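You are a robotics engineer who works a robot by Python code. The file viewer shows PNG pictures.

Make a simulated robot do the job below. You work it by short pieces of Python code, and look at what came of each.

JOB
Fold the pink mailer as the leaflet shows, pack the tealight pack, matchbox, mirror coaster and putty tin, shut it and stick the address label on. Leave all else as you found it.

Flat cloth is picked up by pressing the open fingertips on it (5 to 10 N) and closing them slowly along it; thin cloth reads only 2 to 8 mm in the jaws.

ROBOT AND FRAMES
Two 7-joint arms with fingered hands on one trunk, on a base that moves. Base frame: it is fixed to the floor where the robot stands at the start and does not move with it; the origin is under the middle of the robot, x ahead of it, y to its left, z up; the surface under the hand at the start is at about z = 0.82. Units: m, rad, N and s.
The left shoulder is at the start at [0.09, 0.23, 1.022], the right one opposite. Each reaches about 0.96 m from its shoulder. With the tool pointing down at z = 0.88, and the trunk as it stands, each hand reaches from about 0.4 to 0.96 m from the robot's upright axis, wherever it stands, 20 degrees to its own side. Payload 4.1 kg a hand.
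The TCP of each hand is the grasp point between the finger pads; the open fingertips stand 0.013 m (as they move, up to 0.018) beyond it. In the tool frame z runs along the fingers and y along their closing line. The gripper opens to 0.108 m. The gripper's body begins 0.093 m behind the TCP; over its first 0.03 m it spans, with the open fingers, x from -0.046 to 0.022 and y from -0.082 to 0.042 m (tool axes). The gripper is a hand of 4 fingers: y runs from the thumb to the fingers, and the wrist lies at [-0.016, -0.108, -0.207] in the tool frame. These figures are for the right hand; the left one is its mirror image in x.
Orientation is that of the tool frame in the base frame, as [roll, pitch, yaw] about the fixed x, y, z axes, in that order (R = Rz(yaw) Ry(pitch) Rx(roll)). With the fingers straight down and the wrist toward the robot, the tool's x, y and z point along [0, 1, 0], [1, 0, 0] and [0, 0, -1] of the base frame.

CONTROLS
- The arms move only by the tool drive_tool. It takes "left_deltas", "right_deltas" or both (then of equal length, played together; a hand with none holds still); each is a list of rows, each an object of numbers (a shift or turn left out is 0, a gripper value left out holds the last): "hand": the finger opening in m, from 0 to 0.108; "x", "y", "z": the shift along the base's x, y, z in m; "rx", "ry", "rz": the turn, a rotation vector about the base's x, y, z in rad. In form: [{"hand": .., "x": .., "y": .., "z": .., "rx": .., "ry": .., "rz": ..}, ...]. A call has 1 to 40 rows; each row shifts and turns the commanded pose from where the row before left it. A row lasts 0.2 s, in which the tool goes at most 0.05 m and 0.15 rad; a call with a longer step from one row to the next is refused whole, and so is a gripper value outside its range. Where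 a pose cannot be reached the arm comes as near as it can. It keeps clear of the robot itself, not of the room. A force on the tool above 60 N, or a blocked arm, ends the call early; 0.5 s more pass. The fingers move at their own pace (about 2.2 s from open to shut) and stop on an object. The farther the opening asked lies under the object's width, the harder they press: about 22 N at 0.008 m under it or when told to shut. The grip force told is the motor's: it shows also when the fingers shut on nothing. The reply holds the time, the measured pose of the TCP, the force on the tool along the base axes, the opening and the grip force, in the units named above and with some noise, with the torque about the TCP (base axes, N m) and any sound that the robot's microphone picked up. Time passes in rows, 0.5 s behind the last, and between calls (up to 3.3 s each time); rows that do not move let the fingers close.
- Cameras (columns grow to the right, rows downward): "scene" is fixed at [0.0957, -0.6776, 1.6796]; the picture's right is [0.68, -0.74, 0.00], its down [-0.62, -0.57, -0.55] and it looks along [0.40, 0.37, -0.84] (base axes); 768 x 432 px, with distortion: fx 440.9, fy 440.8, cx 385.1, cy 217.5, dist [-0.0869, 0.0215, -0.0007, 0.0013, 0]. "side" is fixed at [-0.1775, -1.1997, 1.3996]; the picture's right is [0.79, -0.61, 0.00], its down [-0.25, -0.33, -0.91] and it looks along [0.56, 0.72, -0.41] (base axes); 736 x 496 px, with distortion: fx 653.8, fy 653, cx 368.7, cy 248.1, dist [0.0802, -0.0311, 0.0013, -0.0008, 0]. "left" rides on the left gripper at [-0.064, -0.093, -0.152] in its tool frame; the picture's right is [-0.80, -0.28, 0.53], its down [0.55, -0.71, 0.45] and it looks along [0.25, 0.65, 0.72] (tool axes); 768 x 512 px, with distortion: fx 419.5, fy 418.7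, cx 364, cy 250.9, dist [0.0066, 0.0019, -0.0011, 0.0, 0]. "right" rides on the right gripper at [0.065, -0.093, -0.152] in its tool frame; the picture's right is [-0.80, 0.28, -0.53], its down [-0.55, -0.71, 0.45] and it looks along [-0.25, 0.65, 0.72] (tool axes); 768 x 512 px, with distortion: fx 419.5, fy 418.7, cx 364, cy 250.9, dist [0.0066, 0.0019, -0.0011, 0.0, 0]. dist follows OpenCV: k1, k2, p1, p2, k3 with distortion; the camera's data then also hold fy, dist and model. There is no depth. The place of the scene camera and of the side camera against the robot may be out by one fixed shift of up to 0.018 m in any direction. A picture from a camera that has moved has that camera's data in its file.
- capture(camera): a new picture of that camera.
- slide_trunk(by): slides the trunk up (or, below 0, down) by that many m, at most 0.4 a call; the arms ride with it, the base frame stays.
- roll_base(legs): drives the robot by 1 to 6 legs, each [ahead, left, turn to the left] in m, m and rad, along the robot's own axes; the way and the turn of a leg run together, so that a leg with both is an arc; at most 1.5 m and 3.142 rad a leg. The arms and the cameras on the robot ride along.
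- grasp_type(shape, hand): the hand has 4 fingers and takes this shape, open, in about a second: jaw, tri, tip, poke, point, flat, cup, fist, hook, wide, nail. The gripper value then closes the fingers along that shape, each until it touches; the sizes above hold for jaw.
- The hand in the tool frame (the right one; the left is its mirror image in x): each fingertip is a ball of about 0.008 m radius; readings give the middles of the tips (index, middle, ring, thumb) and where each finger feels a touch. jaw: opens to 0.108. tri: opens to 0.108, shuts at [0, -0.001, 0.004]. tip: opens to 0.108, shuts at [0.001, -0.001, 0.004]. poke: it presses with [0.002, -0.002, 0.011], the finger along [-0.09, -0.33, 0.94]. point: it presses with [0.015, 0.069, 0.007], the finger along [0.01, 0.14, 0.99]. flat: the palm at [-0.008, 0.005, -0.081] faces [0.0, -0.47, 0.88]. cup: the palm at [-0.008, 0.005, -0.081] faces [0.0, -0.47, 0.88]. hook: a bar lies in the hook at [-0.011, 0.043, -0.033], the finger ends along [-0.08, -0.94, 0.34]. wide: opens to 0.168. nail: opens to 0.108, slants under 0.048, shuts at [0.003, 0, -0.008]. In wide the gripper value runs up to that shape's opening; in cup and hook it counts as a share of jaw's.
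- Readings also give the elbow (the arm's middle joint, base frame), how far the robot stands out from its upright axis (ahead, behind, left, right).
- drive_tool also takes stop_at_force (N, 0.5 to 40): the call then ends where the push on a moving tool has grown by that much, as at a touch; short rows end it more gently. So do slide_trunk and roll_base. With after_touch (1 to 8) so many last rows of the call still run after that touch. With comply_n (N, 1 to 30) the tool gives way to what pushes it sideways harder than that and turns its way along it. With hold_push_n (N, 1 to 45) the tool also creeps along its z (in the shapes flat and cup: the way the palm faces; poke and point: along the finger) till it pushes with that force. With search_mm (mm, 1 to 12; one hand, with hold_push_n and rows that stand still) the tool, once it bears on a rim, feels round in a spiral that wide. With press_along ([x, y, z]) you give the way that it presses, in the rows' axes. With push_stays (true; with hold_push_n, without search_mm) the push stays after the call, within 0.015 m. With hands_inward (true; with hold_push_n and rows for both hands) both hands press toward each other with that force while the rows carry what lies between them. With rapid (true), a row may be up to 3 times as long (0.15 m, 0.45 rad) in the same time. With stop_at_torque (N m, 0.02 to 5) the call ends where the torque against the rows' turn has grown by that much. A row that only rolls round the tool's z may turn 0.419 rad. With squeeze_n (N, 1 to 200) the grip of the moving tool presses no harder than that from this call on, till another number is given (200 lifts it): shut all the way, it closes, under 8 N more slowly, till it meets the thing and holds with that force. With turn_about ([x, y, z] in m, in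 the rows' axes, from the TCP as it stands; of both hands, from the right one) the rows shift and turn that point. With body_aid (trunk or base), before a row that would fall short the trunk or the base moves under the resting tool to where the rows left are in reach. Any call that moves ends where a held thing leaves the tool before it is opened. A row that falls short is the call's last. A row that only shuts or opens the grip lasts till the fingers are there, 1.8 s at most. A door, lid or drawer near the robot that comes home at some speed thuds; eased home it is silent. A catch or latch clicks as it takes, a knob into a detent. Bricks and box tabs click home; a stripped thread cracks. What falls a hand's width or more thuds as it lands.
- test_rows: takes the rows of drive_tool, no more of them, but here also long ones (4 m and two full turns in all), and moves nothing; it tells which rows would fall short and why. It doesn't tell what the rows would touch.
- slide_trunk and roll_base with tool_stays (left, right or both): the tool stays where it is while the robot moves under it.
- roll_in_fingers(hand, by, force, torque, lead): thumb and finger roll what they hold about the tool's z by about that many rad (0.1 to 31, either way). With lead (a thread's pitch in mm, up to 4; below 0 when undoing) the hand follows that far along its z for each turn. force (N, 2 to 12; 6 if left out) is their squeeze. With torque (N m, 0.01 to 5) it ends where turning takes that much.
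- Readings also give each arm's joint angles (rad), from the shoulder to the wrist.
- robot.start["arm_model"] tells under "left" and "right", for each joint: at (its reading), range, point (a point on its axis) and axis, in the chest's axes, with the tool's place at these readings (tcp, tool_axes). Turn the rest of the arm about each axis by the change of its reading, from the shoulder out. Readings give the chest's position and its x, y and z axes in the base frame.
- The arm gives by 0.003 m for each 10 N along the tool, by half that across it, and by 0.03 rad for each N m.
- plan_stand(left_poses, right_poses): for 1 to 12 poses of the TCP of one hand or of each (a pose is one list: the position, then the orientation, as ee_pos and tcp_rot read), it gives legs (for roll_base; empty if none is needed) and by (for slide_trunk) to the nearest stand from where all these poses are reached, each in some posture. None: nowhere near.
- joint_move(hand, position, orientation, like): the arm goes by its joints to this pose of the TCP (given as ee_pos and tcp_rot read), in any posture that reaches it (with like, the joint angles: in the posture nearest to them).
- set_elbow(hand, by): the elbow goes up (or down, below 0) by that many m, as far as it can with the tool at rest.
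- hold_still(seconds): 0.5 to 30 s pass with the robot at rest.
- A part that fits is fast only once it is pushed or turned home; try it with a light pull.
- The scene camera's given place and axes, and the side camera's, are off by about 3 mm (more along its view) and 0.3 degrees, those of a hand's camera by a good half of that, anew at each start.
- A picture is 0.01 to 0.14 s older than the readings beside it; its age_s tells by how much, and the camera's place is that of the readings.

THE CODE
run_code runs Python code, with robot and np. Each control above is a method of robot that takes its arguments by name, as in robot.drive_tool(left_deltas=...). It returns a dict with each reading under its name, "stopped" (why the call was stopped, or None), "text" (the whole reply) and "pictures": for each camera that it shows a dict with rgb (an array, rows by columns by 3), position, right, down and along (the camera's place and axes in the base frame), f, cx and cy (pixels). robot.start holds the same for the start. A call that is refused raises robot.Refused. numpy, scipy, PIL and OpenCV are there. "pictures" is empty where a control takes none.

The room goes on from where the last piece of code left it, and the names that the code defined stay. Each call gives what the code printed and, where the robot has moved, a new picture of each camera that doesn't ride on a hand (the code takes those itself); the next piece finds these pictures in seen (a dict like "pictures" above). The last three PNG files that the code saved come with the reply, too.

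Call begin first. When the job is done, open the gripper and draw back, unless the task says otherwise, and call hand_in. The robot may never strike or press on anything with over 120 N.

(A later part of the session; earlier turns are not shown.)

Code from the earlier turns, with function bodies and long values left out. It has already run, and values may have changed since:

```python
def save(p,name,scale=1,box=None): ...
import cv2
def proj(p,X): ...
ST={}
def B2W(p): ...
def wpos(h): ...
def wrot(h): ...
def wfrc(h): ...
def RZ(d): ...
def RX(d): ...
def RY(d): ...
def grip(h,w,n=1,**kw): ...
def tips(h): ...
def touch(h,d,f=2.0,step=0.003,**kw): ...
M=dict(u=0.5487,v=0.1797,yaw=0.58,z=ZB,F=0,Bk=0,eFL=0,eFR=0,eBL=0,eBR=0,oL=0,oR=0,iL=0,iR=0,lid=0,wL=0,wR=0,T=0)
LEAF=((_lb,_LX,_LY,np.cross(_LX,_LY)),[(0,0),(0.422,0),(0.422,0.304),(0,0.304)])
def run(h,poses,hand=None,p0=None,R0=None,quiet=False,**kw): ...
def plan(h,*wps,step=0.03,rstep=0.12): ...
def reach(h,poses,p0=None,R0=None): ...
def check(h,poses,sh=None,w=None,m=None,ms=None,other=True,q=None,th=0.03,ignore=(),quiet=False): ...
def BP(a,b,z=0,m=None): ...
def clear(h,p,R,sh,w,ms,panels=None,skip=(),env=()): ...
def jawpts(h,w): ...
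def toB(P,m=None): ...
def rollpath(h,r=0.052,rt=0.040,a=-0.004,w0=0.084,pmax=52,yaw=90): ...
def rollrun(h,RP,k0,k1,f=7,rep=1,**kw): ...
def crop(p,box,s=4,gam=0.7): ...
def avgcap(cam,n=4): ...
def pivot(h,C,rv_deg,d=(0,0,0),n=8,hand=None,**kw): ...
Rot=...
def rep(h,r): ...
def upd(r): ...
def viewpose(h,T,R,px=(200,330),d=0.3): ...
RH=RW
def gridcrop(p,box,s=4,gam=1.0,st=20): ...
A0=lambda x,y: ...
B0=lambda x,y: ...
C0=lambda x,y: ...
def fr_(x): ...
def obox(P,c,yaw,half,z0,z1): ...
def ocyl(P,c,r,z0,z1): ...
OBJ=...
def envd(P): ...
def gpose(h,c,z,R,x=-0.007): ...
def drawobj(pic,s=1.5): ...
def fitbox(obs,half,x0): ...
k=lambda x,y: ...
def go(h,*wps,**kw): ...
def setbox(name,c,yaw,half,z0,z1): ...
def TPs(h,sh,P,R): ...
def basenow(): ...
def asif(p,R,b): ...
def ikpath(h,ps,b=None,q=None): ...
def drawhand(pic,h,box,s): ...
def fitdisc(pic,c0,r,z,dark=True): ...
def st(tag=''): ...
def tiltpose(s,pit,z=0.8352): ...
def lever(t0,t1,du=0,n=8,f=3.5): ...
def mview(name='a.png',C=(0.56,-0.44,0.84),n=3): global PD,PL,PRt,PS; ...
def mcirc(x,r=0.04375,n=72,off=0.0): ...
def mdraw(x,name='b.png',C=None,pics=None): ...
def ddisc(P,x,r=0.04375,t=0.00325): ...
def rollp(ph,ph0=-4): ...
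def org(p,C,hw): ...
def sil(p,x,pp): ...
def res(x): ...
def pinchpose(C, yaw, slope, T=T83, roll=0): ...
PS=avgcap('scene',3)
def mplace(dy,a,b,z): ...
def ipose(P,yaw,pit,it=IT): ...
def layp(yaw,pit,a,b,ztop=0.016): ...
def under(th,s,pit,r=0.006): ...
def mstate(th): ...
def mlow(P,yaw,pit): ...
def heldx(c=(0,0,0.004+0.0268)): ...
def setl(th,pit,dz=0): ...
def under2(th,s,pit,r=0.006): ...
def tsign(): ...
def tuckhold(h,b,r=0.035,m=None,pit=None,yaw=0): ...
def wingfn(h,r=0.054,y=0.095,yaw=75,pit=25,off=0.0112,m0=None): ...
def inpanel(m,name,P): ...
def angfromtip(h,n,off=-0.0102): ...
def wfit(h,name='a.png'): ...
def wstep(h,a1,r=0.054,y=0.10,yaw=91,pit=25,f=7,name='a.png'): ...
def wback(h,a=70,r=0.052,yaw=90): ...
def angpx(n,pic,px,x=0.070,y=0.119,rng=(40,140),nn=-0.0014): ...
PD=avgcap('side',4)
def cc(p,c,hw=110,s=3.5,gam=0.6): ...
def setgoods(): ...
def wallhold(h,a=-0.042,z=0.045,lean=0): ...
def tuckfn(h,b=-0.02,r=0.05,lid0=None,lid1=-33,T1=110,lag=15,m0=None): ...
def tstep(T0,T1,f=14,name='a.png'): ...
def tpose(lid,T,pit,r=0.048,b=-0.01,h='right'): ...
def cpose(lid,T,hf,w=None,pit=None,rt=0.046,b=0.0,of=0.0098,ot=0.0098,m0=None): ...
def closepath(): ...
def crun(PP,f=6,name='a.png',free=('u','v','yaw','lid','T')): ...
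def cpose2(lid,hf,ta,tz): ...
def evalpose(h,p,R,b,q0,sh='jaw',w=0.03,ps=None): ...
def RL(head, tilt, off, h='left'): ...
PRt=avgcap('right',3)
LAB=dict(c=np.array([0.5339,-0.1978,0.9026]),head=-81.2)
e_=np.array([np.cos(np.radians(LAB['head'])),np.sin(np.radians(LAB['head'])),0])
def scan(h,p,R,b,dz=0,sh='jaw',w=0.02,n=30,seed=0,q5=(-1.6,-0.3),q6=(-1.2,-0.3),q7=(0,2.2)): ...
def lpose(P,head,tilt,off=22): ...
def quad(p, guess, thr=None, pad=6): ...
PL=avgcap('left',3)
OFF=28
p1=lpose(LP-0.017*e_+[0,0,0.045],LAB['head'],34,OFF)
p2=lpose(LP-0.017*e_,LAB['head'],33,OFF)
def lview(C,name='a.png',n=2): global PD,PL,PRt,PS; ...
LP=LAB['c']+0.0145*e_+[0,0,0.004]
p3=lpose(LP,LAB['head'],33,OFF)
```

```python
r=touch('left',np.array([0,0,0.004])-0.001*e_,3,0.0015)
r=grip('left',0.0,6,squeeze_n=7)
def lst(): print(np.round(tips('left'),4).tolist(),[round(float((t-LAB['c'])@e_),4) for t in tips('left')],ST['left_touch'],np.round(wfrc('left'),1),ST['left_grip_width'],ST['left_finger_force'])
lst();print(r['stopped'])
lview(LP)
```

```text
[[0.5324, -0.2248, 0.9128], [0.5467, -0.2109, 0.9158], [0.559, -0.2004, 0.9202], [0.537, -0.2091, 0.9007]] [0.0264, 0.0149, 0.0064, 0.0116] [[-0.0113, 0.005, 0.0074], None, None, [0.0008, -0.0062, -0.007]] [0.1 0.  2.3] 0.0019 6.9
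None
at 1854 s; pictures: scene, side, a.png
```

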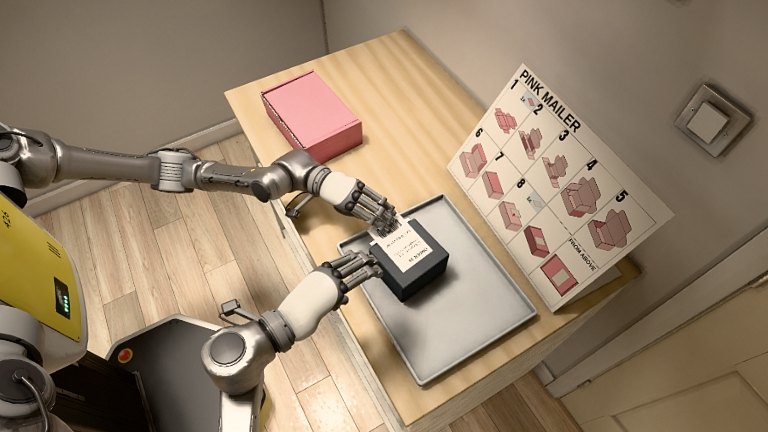

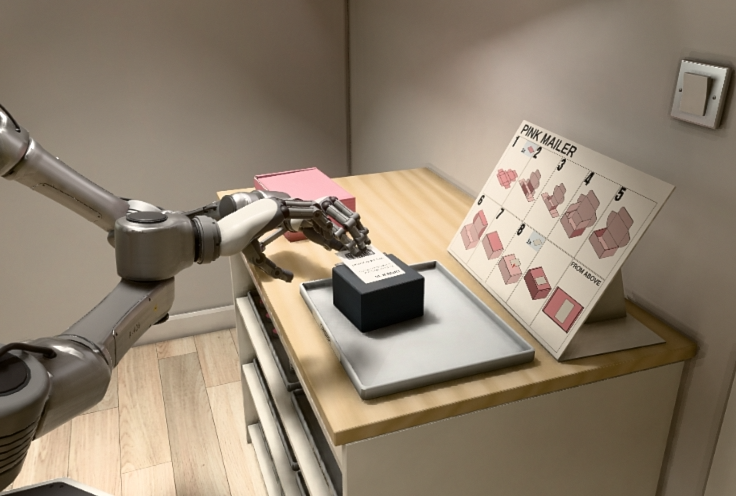

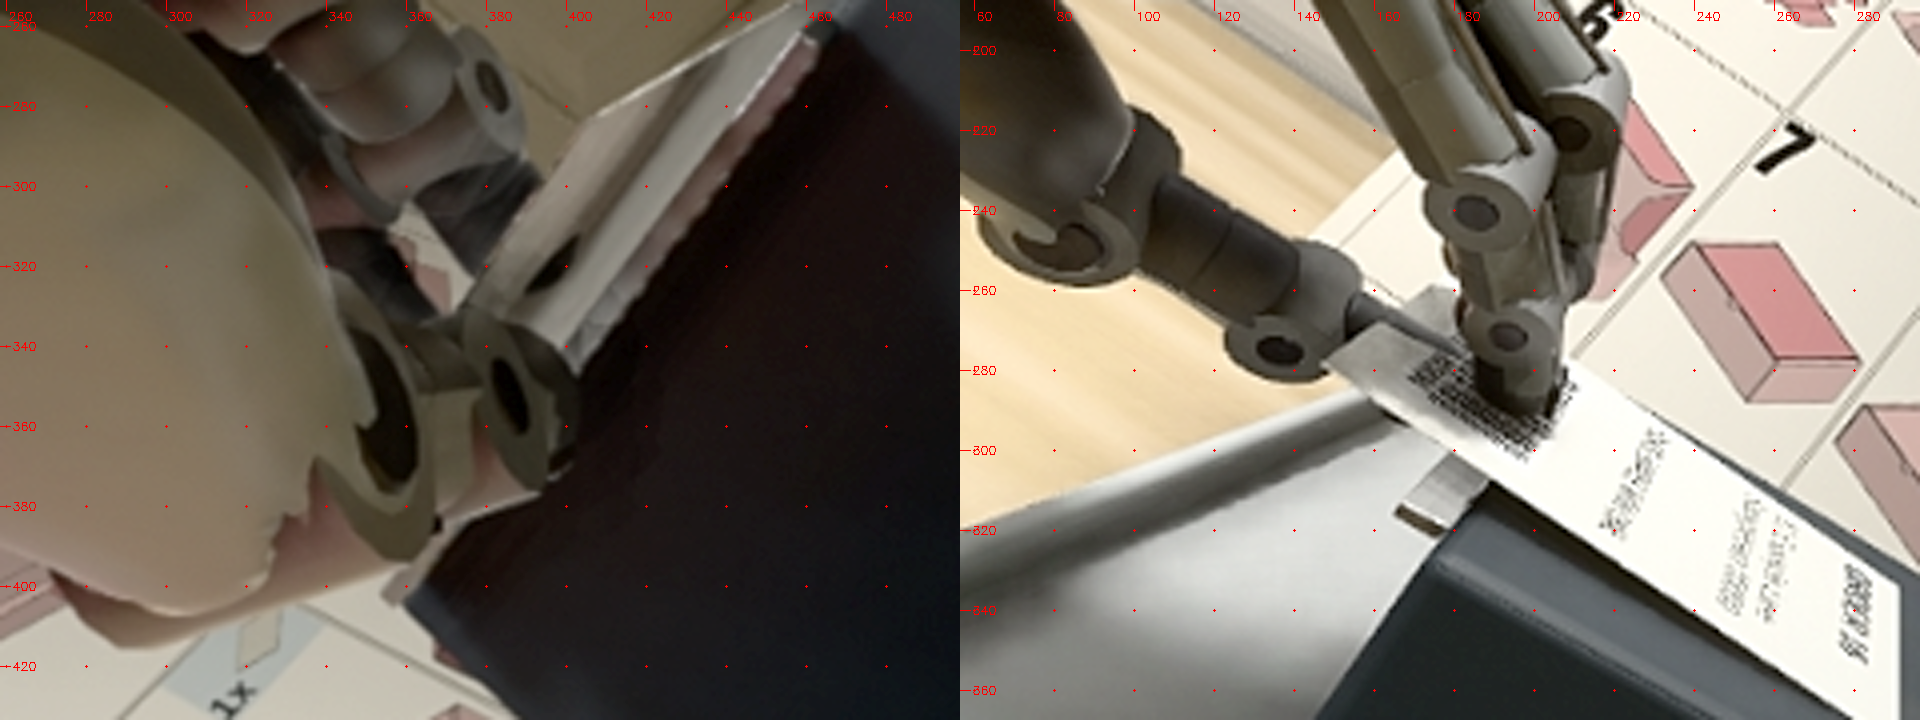

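```python
OBJ.pop('label',None)
pL0=wpos('left');RL0=wrot('left')
def arcp(th,th0=3):
    a,b=np.radians(th),np.radians(th0)
    return pL0+e_*0.096*(np.cos(b)-np.cos(a))+np.array([0,0,0.096*(np.sin(a)-np.sin(b))]),RL0
r=run('left',[arcp(t) for t in np.arange(4,14.1,1)],stop_at_force=5)
lst();print(r['stopped'])
lview(LP+0.02*e_)
```

```text
L p [ 0.5374 -0.2137  0.9296] y [ 0.01 -0.58  0.81] z [ 0.58 -0.66 -0.48] F [-0.3 -0.7  0.4] w 0.0 q [ 0.71  0.26 -0.63  1.71  1.   -0.37 -0.6 ] touch [0, 3]
[[0.532, -0.2252, 0.9313], [0.5478, -0.2127, 0.9354], [0.5601, -0.2023, 0.9398], [0.5378, -0.2114, 0.9213]] [0.0268, 0.0169, 0.0084, 0.014] [[-0.0101, 0.0022, 0.0056], None, None, [0.0001, -0.0031, -0.0019]] [-0.3 -0.7  0.4] 0.0 7.2
None
at 1857 s; pictures: scene, side, a.png
```

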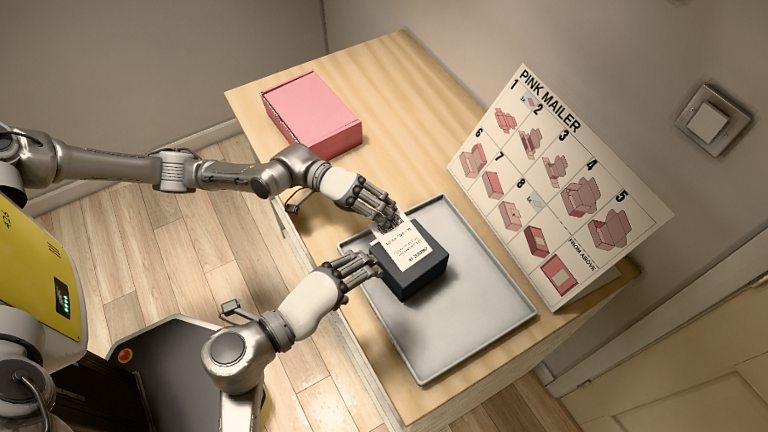

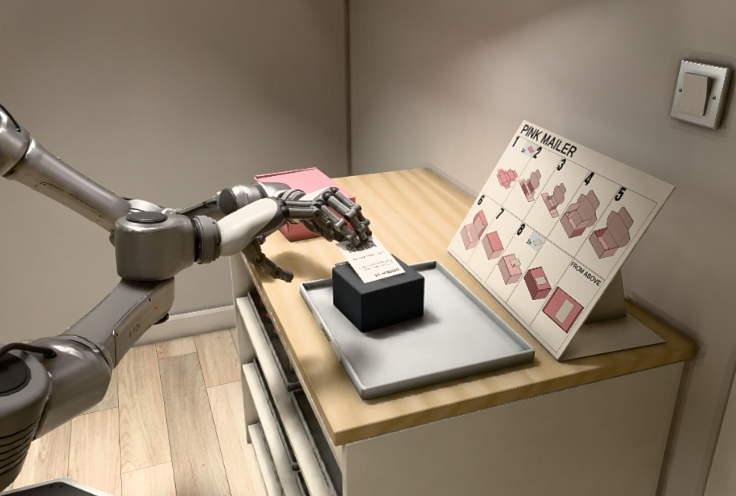

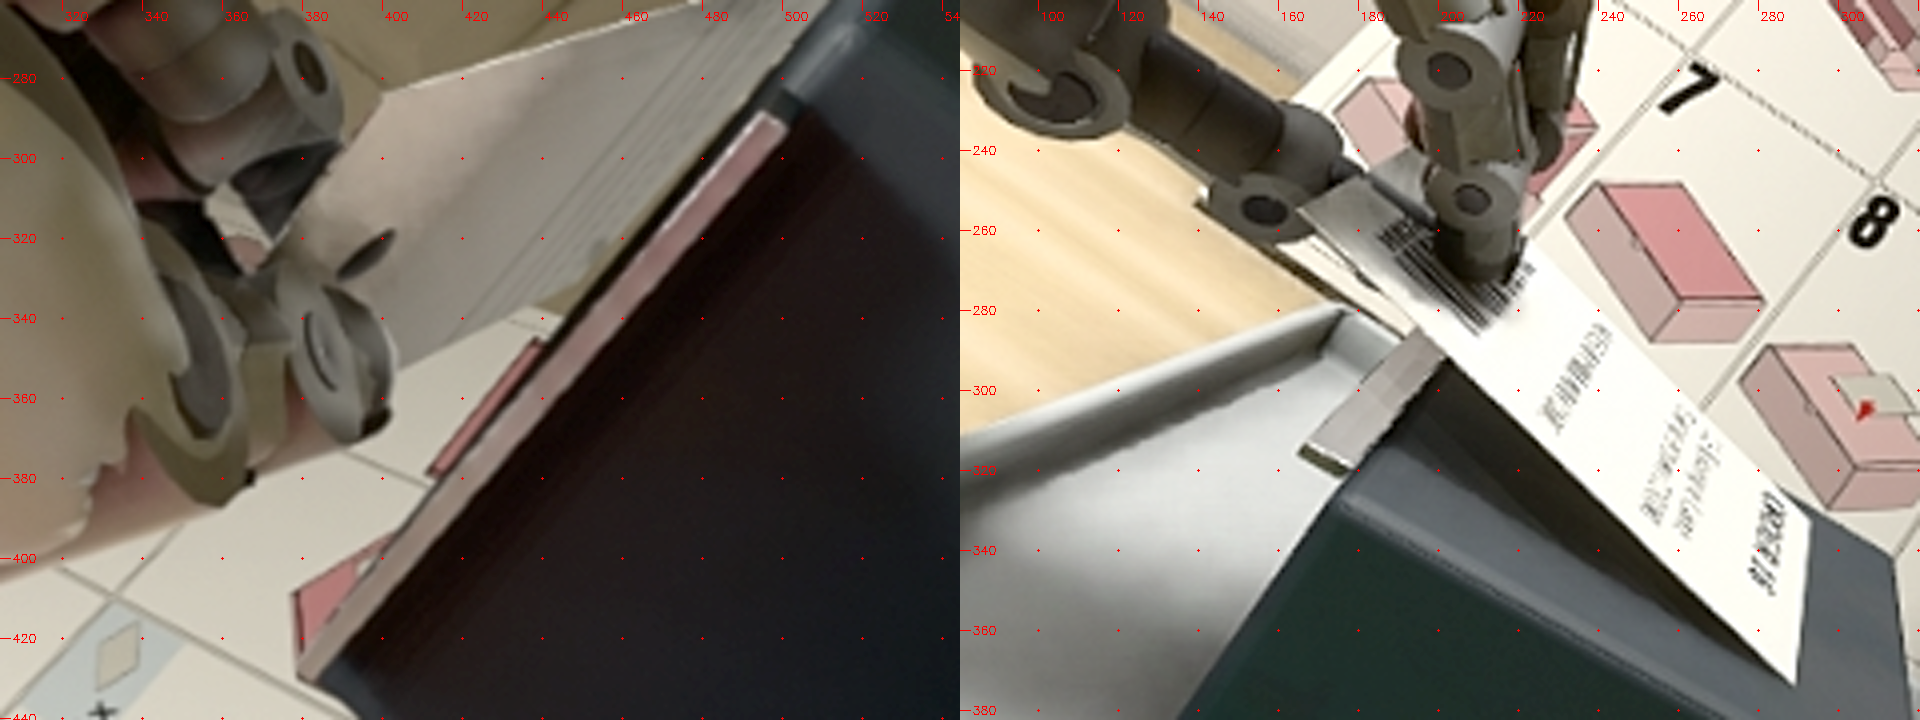

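```python
r=run('left',[arcp(t) for t in np.arange(15,26.1,1)],stop_at_force=5)
lst();print(r['stopped'],ST['left_fingertips'])
lview(LP+0.04*e_+[0,0,0.025])
```

```text
L p [ 0.5357 -0.2209  0.9443] y [ 0.01 -0.58  0.81] z [ 0.58 -0.66 -0.48] F [-0.8 -0.7  0.4] w 0.0 q [ 0.71  0.21 -0.59  1.72  0.95 -0.43 -0.58] touch [0, 1, 2, 3]
[[0.5313, -0.2319, 0.9443], [0.5456, -0.2204, 0.949], [0.5577, -0.2084, 0.9534], [0.5361, -0.2186, 0.936]] [0.0333, 0.0241, 0.0141, 0.0209] [[-0.0092, 0.0012, 0.0062], [0.0079, -0.0026, 0.004], [0.0259, -0.0061, 0.0014], [0.0004, -0.0022, 0.0031]] [-0.8 -0.7  0.4] 0.0 6.8
None [[-0.0088, 0.0063, 0.0047], [0.0099, 0.0036, 0.0031], [0.0269, 0.0004, 0.0], [-0.0013, -0.0081, 0.0027]]
at 1860 s; pictures: scene, side, a.png
```

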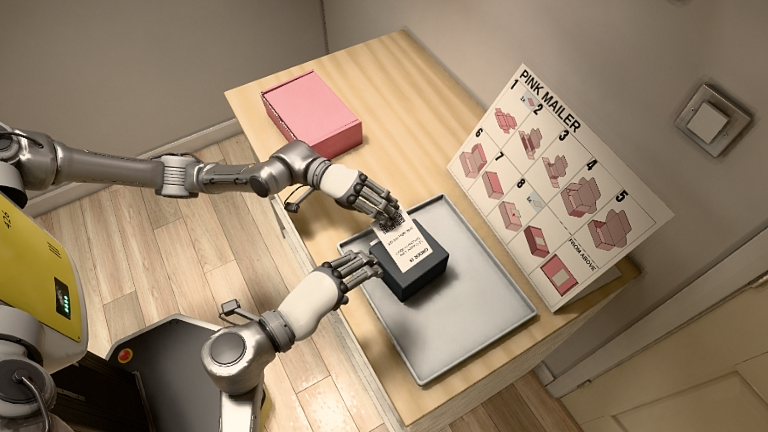

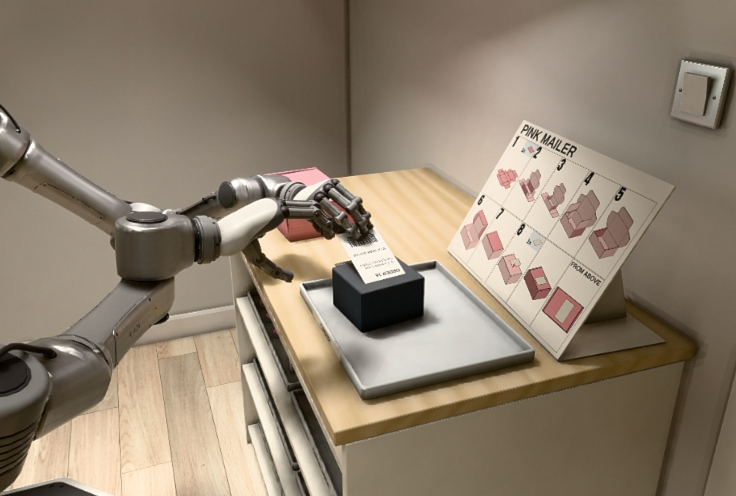

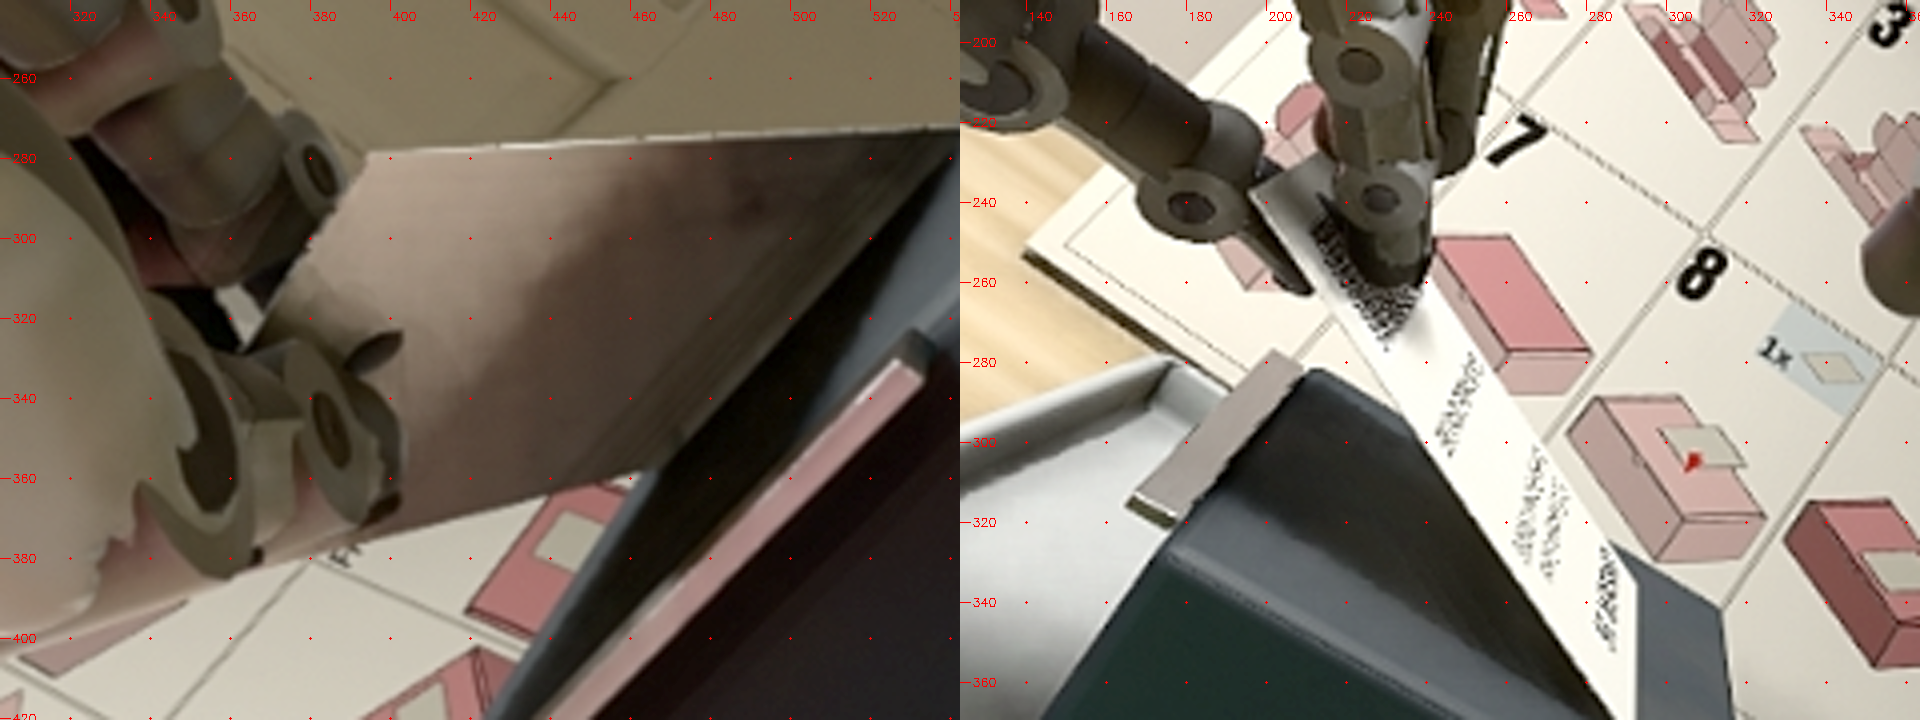

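```python
p=wpos('left');R=wrot('left')
r=run('left',[(p+np.array([0,0,0.002*i])+e_*0.0005*min(i,4),R) for i in range(1,13)],stop_at_force=4)
lst();print(r['stopped'],ST['left_fingertips'])
PL=avgcap('left',2);PRt=avgcap('right',2);save(np.hstack([PL['rgb'],PRt['rgb']]),'a.png')
```

```text
L p [ 0.5372 -0.2223  0.9695] y [ 0.01 -0.58  0.81] z [ 0.58 -0.66 -0.48] F [ 0.8  0.9 -0.4] w 0.0 q [ 0.75  0.22 -0.6   1.74  0.89 -0.44 -0.48] touch [0, 1, 2, 3]
[[0.5326, -0.2336, 0.9692], [0.5471, -0.2218, 0.9742], [0.5592, -0.2098, 0.9786], [0.5376, -0.22, 0.9612]] [0.0352, 0.0257, 0.0157, 0.0225] [[-0.0102, 0.0015, 0.0053], [0.0082, -0.0032, 0.0028], [0.0259, -0.0059, 0.0005], [0.0007, -0.0016, 0.0028]] [ 0.8  0.9 -0.4] 0.0 6.7
None [[-0.0092, 0.0063, 0.0049], [0.0099, 0.0036, 0.0031], [0.0269, 0.0004, 0.0], [-0.0013, -0.0081, 0.0027]]
at 1863 s; pictures: scene, side, a.png
```

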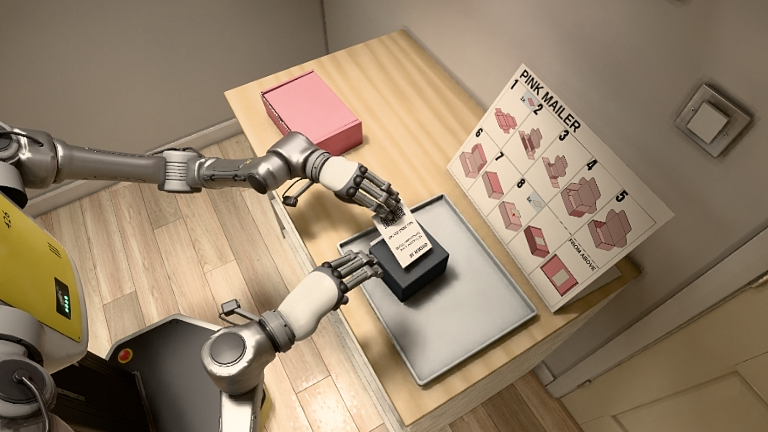

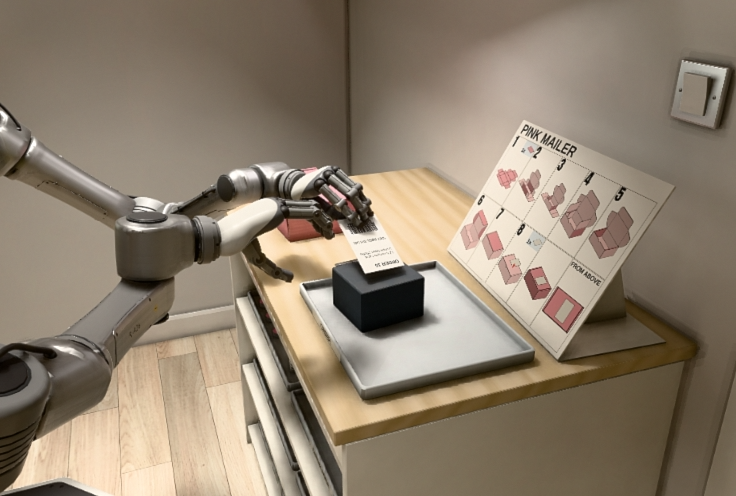

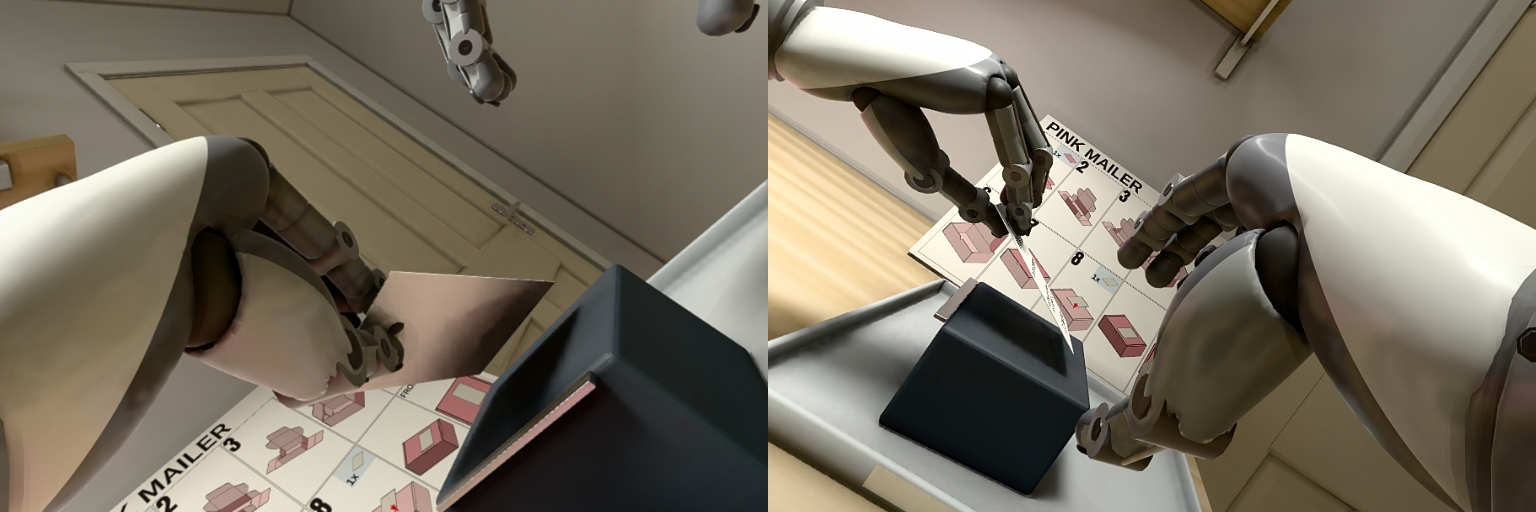

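```python
p=wpos('left');R=wrot('left')
r=go('left',(p+[0,0.02,0.04],R),(p+[0.0,0.09,0.05],R),step=0.01)
lst()
C=wpos('left')+0.04*e_+[0,0,-0.025]
p,R=viewpose('right',C,RH('right',25,15),px=(200,300),d=0.27);print(p)
ps=plan('right',(wpos('right')+[0,0,0.06],wrot('right')),(p,R));check('right',ps,th=0.06);print(reach('right',ps))
```

```text
chk left n 13 jm 0.64  
L p [ 0.5382 -0.1339  1.0192] y [ 0.01 -0.57  0.82] z [ 0.58 -0.66 -0.47] F [-0.9  0.2 -0.8] w 0.0 q [ 0.77  0.44 -0.53  1.88  1.06 -0.48 -0.44] touch [0, 1, 2, 3]
[[0.5336, -0.1452, 1.019], [0.5481, -0.1333, 1.0239], [0.5601, -0.1212, 1.0283], [0.5386, -0.1317, 1.0109]] [-0.052, -0.0616, -0.0717, -0.0646] [[-0.0099, 0.0012, 0.0055], [0.0076, -0.0032, 0.0032], [0.0258, -0.0064, 0.0003], [0.0, -0.0016, 0.0026]] [-0.9  0.2 -0.8] 0.0 6.4
[ 0.5313 -0.2508  1.0782]
  chk right n 7 jm 0.01  
True
at 1866 s; pictures: scene, side
```

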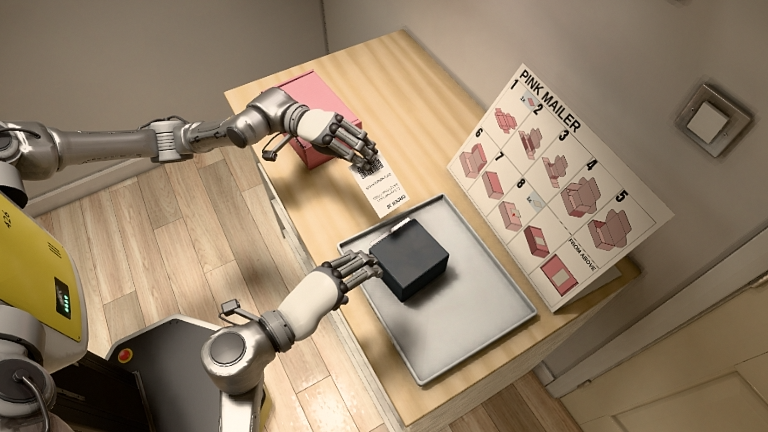

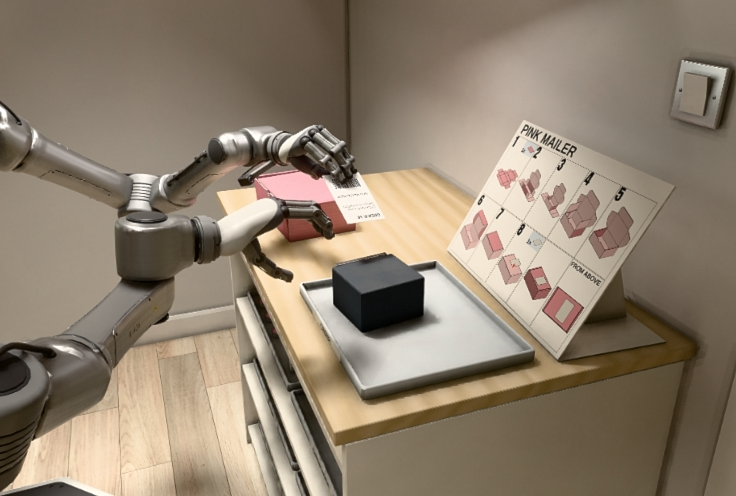

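```python
p,R=viewpose('right',C,RH('right',35,15),px=(210,300),d=0.29);print(p)
r=go('right',(wpos('right')+[0.02,0,0.08],wrot('right')),(p,R))
PL=avgcap('left',3);PRt=avgcap('right',3);PS=avgcap('scene',3);PD=avgcap('side',3)
ims=[]
for p_,hw,s in((PL,120,3.2),(PRt,120,3.2),(PS,48,8),(PD,48,8)):
    c=proj(p_,np.array([C]))[0];H,W_=p_['rgb'].shape[:2]
    x=int(np.clip(c[0]-hw,0,W_-2*hw));y=int(np.clip(c[1]-hw*0.875,0,H-1.75*hw))
    ims.append(gridcrop(p_,(x,y,x+2*hw,y+int(1.75*hw)),s,0.8)[:672,:768])
save(np.vstack([np.hstack(ims[:2]),np.hstack(ims[2:])]),'a.png')
```

```text
[ 0.5295 -0.2563  1.0915]
  chk right n 9 jm 0.05  
R p [ 0.5272 -0.2552  1.0911] y [0.79 0.55 0.26] z [ 0.21  0.15 -0.97] F [-0.2 -0.1 -0.1] w 0.0708 q [ 1.47  1.27 -1.13  1.99  1.35 -0.86  0.61] touch []
at 1868 s; pictures: scene, side, a.png
```

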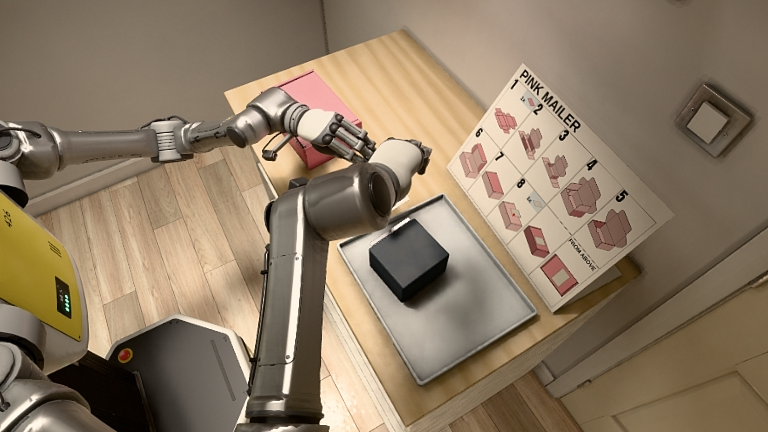

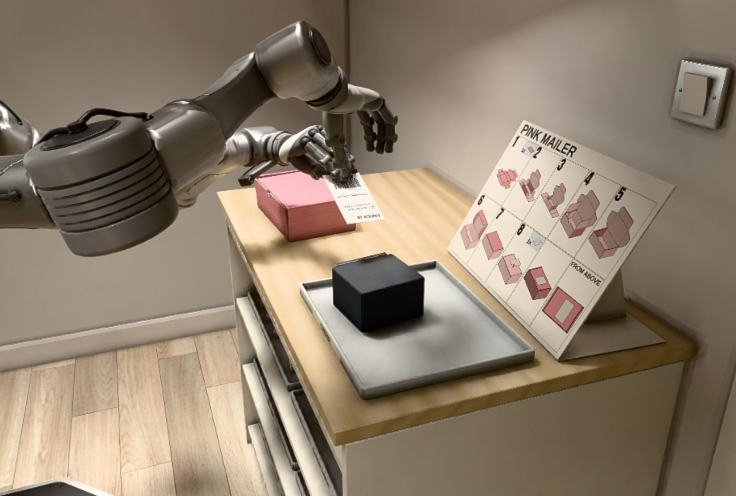

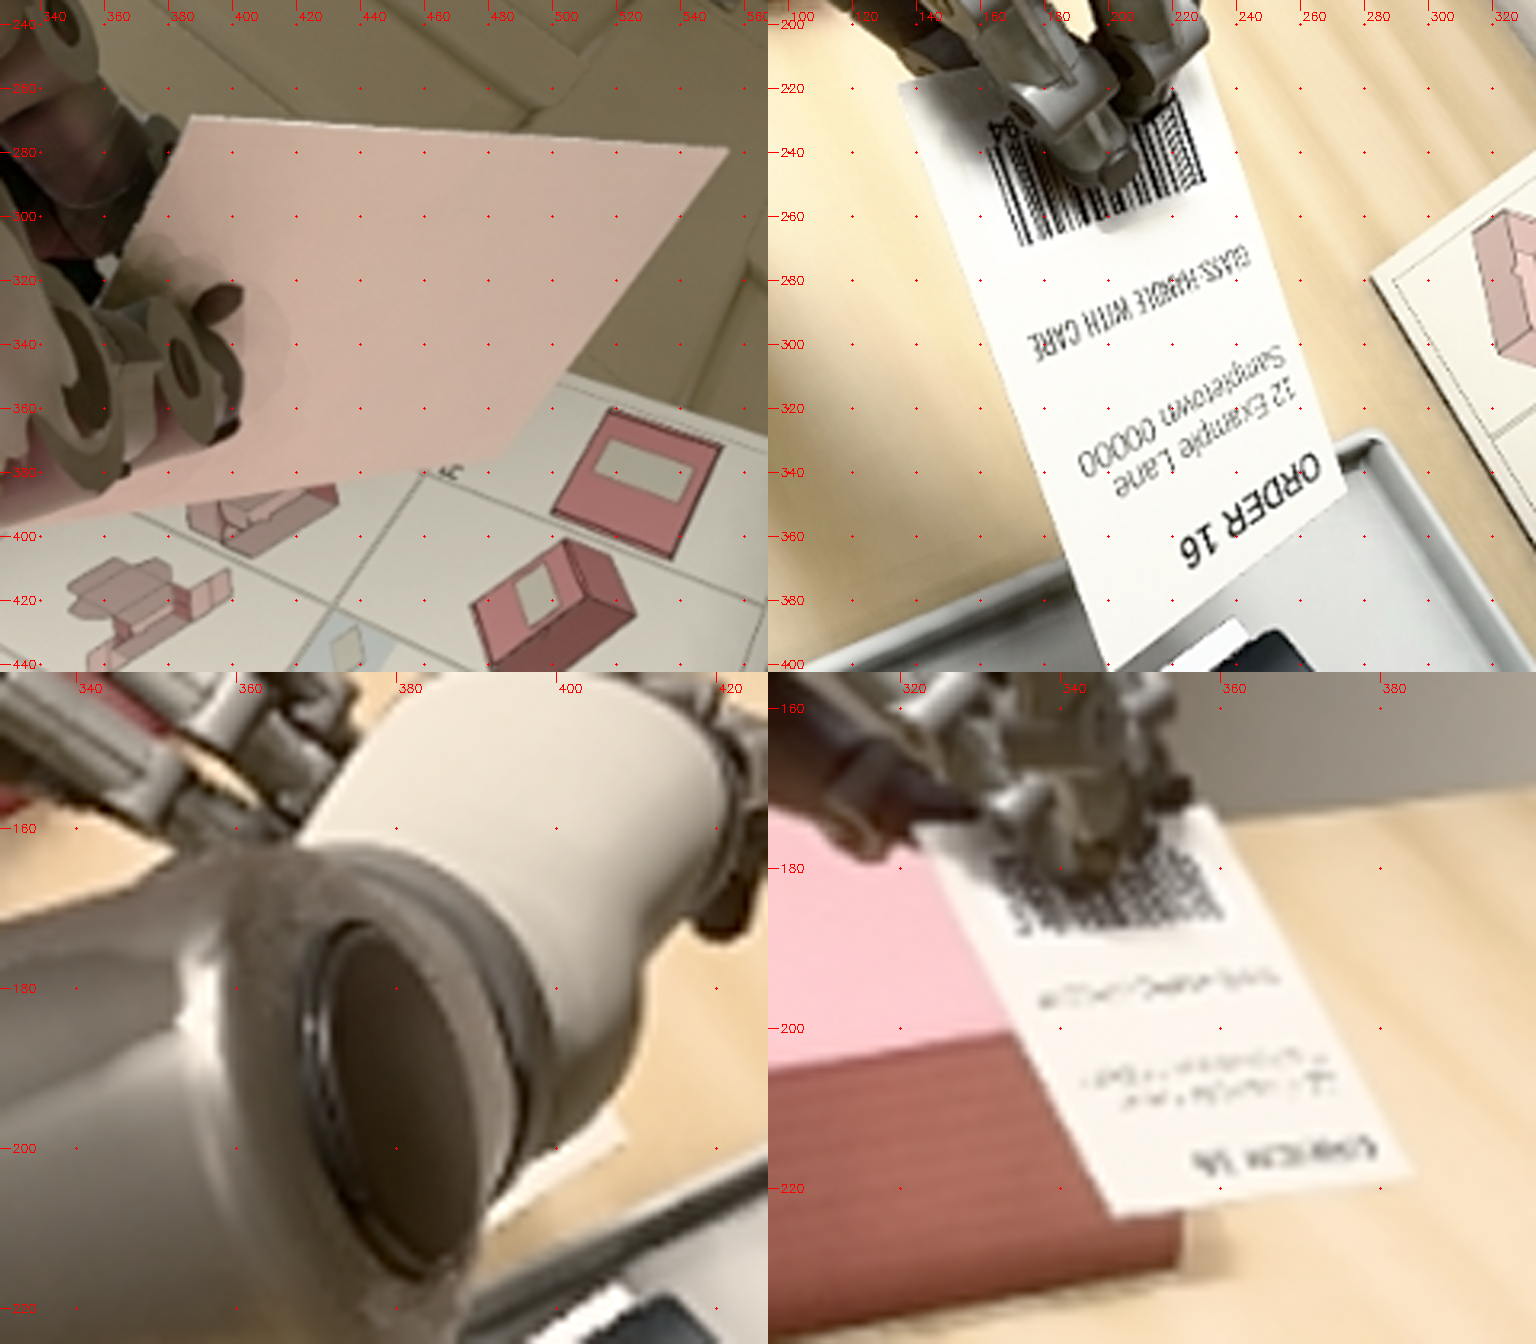

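```python
from scipy.optimize import least_squares
LW,LL=0.0762,0.1143
LCN=np.array([[0,-LW/2,0],[LL,-LW/2,0],[LL,LW/2,0],[0,LW/2,0]])  # pinched-right, far-right, far-left, pinched-left
def fitlab(obs,P0,R0):
    def f(x):
        R=Rot.from_rotvec(x[3:])*R0;X=P0+x[:3]+R.apply(LCN)
        return np.concatenate([w*(proj(p,X[[i]])[0]-uv) for p,i,uv,w in obs])
    s=least_squares(f,np.zeros(6));print('res',np.round(s.fun,1));return P0+s.x[:3],Rot.from_rotvec(s.x[3:])*R0
obs=[(PL,0,(387,268.3),1),(PL,1,(555,278.8),1),(PL,2,(484,374),0.5),(PRt,0,(133.3,219.3),0.6),(PRt,1,(200.5,404),0.6),(PRt,2,(274.8,346.5),0.6),(PD,0,(321,174),1),(PD,3,(358.3,171.5),1),(PD,1,(346.5,224),1),(PD,2,(384.5,218.3),1)]
Pw,Rw=fitlab(obs,wpos('left')-0.013*e_,RZ(-81)*RY(30))
print(Pw,Rw.as_euler('ZYX',degrees=True))
LT=(wrot('left').inv().apply(Pw-wpos('left')),wrot('left').inv()*Rw);print(LT[0],np.round(LT[1].as_matrix(),3))
print(np.round(Rw.inv().apply(tips('left')-Pw),4))
print(LEAF)
```

```text
res [-1.6 -0.2 -1.2  1.1 -1.7  0.2 -0.8  1.5 -0.6  2.4  0.5  1.8 -0.6  1.9 -0.8  0.8 -0.9  0.5 -0.9  0.8]
[ 0.5364 -0.1244  1.026 ] [-81.6945  30.292   -5.3251]
[ 0.0047  0.0005 -0.0088] [[-0.473  0.862  0.181]
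 [ 0.08  -0.163  0.983]
 [ 0.877  0.48   0.008]]
[[ 0.019  -0.0063  0.0033]
 [ 0.0089  0.0089  0.0048]
 [-0.0042  0.0235  0.0025]
 [ 0.0122  0.0018 -0.0095]]
((array([ 0.773, -0.096,  0.823]), array([-0.0452, -0.999 ,  0.    ]), array([ 0.5042, -0.0228,  0.8633]), array([-0.8624,  0.039 ,  0.5047])), [(0, 0), (0.422, 0), (0.422, 0.304), (0, 0.304)])
at 1868 s; pictures: none, as the robot has not moved
```

```python
o,ex,ey,en=LEAF[0]
CL=o+ex*0.335+ey*0.07;print(CL)
p,R=viewpose('right',CL,RH('right',-12,18),px=(200,290),d=0.30);print(p)
r=go('right',(wpos('right')+[0,-0.1,0],RH('right',10,15)),(p,R),safe=0.03)
V=avgcap('right',5)
def rect(p,o,ex,ey,x0,x1,y0,y1,res):
    xs=np.arange(x0,x1,res);ys=np.arange(y1,y0,-res);X,Y=np.meshgrid(xs,ys)
    P=o+X.ravel()[:,None]*ex+Y.ravel()[:,None]*ey;uv=proj(p,P)
    return cv2.remap(p['rgb'],uv[:,0].reshape(X.shape).astype('f4'),uv[:,1].reshape(X.shape).astype('f4'),cv2.INTER_CUBIC)
im=rect(V,o,ex,ey,0.15,0.44,-0.01,0.16,0.0002);save(im,'a.png')
```

```text
[ 0.7932 -0.4323  0.8834]
[ 0.7073 -0.4837  0.9831]
  chk right n 13 jm 0.46  
R p [ 0.708  -0.4857  0.9832] y [ 0.93 -0.2   0.3 ] z [ 0.3  -0.07 -0.95] F [-0.  -0.2  0.8] w 0.0708 q [ 1.3   1.08 -1.25  1.34  0.8  -0.87  1.07] touch []
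at 1871 s; pictures: scene, side, a.png
```

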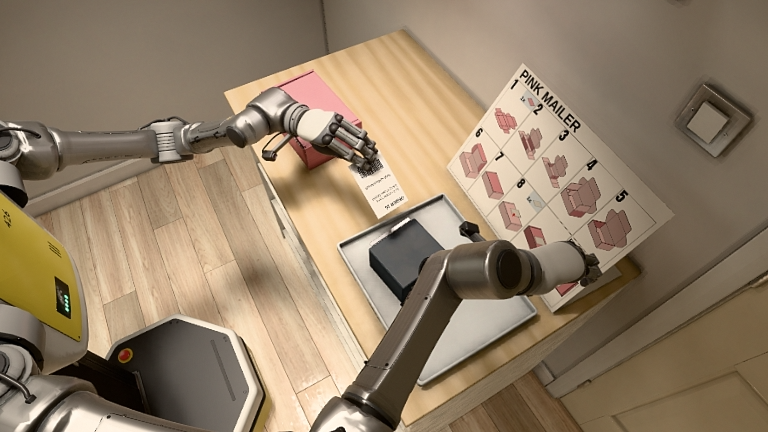

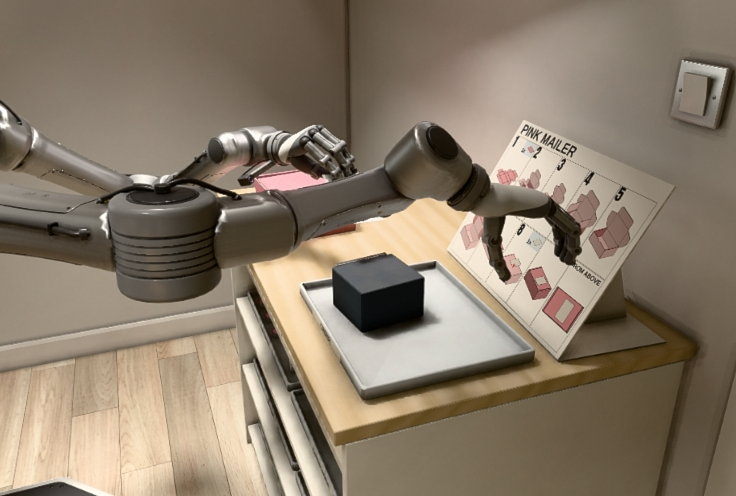

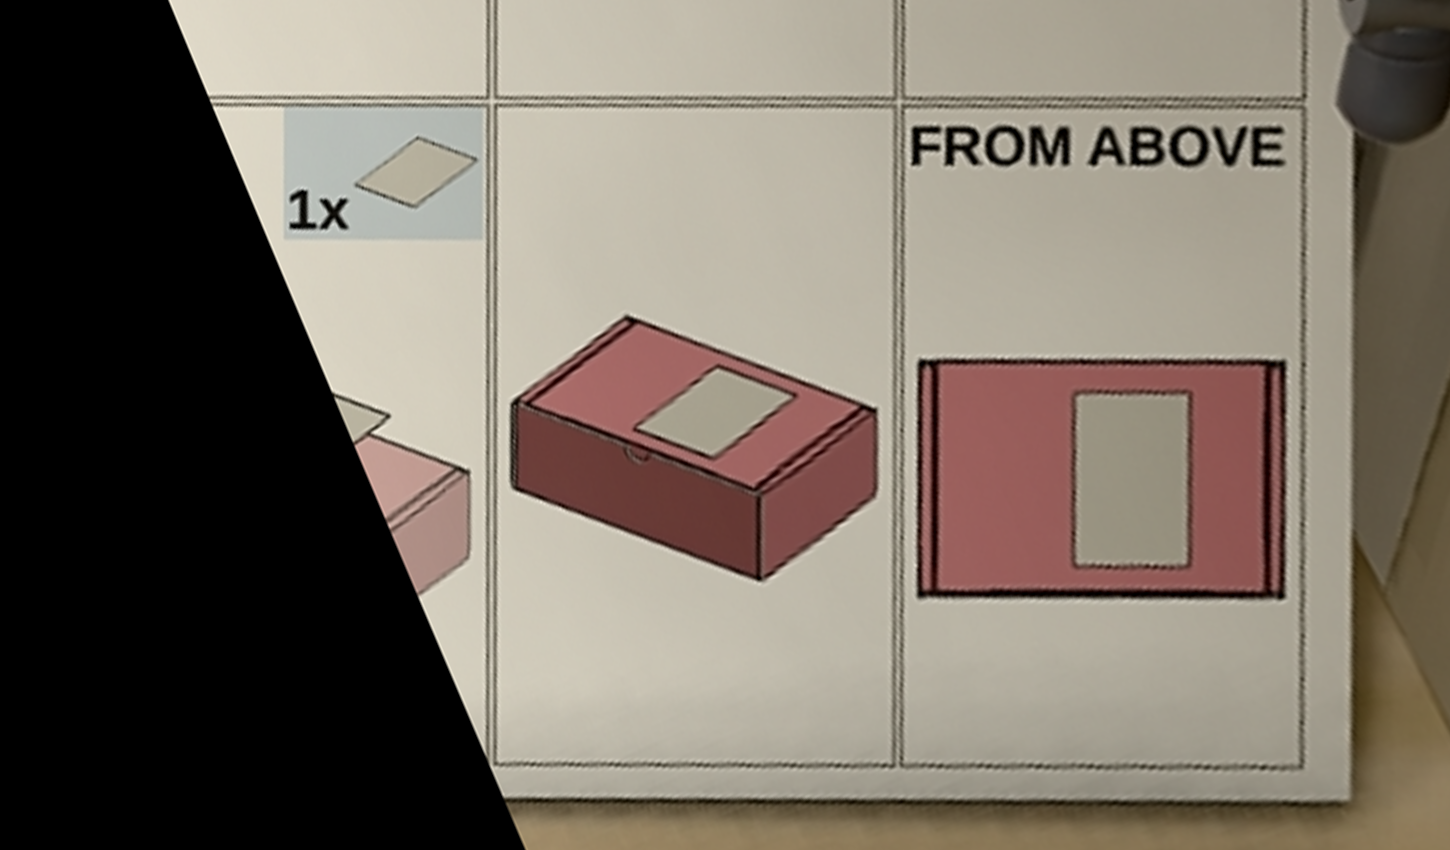

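```python
r=go('right',(np.array([0.6,-0.45,1.05]),RH('right',10,15)),(np.array([0.52,-0.36,1.08]),RH('right',45,15)),safe=0.03)
ZL=0.0775
def laypose(tilt,dz=0,a=0.0571,b=-0.020,dyaw=0,LTf=None,roll=0):
    t0,R0=LTf or LT
    Rl=RZ(M['yaw']+dyaw)*RY(tilt)*RX(roll);F=BP(a,b,ZL+dz);Pl=F-Rl.apply([LL,0,0])
    R=Rl*R0.inv();return Pl-R.apply(t0),R
for t in (30,25,22,20,18,16):
    p,R=laypose(t);print(t,np.round(p,3),clear('left',p,R,'jaw',0.0,[M]),clear('left',p,R,'jaw',0.012,[M]),np.round(p+R.apply([0.016,-0.108,-0.207]),3))
p,R=laypose(20)
for b in ((-0.2,-0.1,15),(-0.17,-0.2,20),(-0.2,-0.25,20),(-0.15,-0.3,30),(-0.22,-0.2,25),(-0.2,-0.35,25)):
    print(b)
    for x in scan('left',p,R,b,0,n=20)[::5]: print('  ',x)
```

```text
chk right n 11 jm 0.68  
R p [ 0.5197 -0.3576  1.0803] y [0.69 0.68 0.27] z [ 0.19  0.19 -0.96] F [-0.3  0.3  0.2] w 0.0708 q [ 1.37  1.44 -1.06  1.86  1.83 -0.79 -0.02] touch []
30 [0.509 0.167 0.952] (np.float64(0.029458599981493326), 'F', 'thumb1') (np.float64(0.027219803970959734), 'F', 'thumb1') [0.293 0.079 0.96 ]
25 [0.505 0.166 0.944] (np.float64(0.017550703855933127), 'F', 'thumb1') (np.float64(0.015262464843018516), 'F', 'thumb1') [0.289 0.079 0.932]
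22 [0.503 0.166 0.939] (np.float64(0.010587641421185082), 'F', 'thumb1') (np.float64(0.008083558673246515), 'F', 'thumb1') [0.288 0.078 0.915]
20 [0.502 0.166 0.935] (np.float64(0.0060343556337004445), 'F', 'thumb1') (np.float64(0.0033519234868757616), 'F', 'thumb1') [0.287 0.078 0.904]
18 [0.501 0.166 0.932] (np.float64(0.0012581878024596083), 'F', 'thumb1') (np.float64(-0.001256083619461744), 'F', 'thumb1') [0.287 0.078 0.893]
16 [0.5   0.166 0.928] (np.float64(-0.0034404832147931514), 'F', 'thumb1') (np.float64(-0.0054533215306090356), 'F', 'thumb1') [0.288 0.078 0.882]
(-0.2, -0.1, 15)
   (0.768, [0.43, -0.02, -0.39, 1.51, -1.5, -0.65, 1.09], 0.38, 55, 79)
   (0.784, [0.51, 0.14, -0.58, 1.52, -1.35, -0.85, 1.13], 0.54, 55, 79)
   (0.859, [0.75, 0.42, -1.02, 1.56, -1.05, -1.24, 1.31], 0.77, 55, 79)
   (0.897, [0.86, 0.5, -1.19, 1.57, -0.94, -1.36, 1.4], 0.64, 55, 79)
(-0.17, -0.2, 20)
   (0.761, [0.39, -0.01, -0.26, 1.56, -1.46, -0.42, 1.07], 0.39, 55, 79)
   (0.778, [0.46, 0.19, -0.48, 1.57, -1.32, -0.65, 1.15], 0.6, 55, 79)
   (0.869, [0.71, 0.55, -0.98, 1.6, -1.04, -1.09, 1.4], 0.91, 55, 79)
   (0.913, [0.84, 0.63, -1.18, 1.62, -0.94, -1.23, 1.51], 0.77, 55, 79)
(-0.2, -0.25, 20)
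   (0.776, [0.47, 0.02, -0.12, 1.43, -1.57, -0.3, 1.22], 0.42, 55, 79)
   (0.791, [0.51, 0.21, -0.36, 1.44, -1.38, -0.52, 1.27], 0.61, 55, 79)
   (0.887, [0.75, 0.59, -0.95, 1.47, -1.05, -0.98, 1.52], 0.99, 55, 79)
   (0.934, [0.88, 0.68, -1.18, 1.49, -0.94, -1.13, 1.64], 0.88, 55, 79)
(-0.15, -0.3, 30)
   (0.777, [0.47, -0.07, -0.1, 1.41, -1.72, -0.12, 1.34], 0.34, 55, 79)
   (0.791, [0.53, 0.16, -0.39, 1.42, -1.44, -0.39, 1.33], 0.56, 55, 79)
   (0.882, [0.77, 0.53, -0.96, 1.45, -1.12, -0.85, 1.58], 0.93, 55, 79)
   (0.933, [0.92, 0.62, -1.21, 1.47, -1.0, -1.01, 1.7], 1.0, 55, 79)
(-0.22, -0.2, 25)
   (0.796, [0.57, -0.06, -0.28, 1.29, -1.67, -0.41, 1.34], 0.34, 55, 79)
   (0.807, [0.62, 0.07, -0.47, 1.29, -1.48, -0.57, 1.34], 0.47, 55, 79)
   (0.88, [0.84, 0.37, -0.99, 1.32, -1.09, -0.97, 1.5], 0.77, 55, 79)
   (0.917, [0.95, 0.44, -1.18, 1.34, -0.97, -1.09, 1.59], 0.84, 55, 79)
(-0.2, -0.35, 25)
   (0.805, [0.58, 0.15, -0.08, 1.26, -1.87, -0.18, 1.69], 0.55, 55, 79)
   (0.823, [0.66, -0.3, 0.46, 1.26, -1.34, 0.21, 0.58], 0.1, 55, 79)
   (0.907, [0.81, 0.61, -0.91, 1.28, -1.17, -0.77, 1.76], 1.01, 55, 79)
   (0.955, [0.94, 0.7, -1.19, 1.3, -1.03, -0.92, 1.86], 1.09, 55, 79)
at 1875 s; pictures: scene, side
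```

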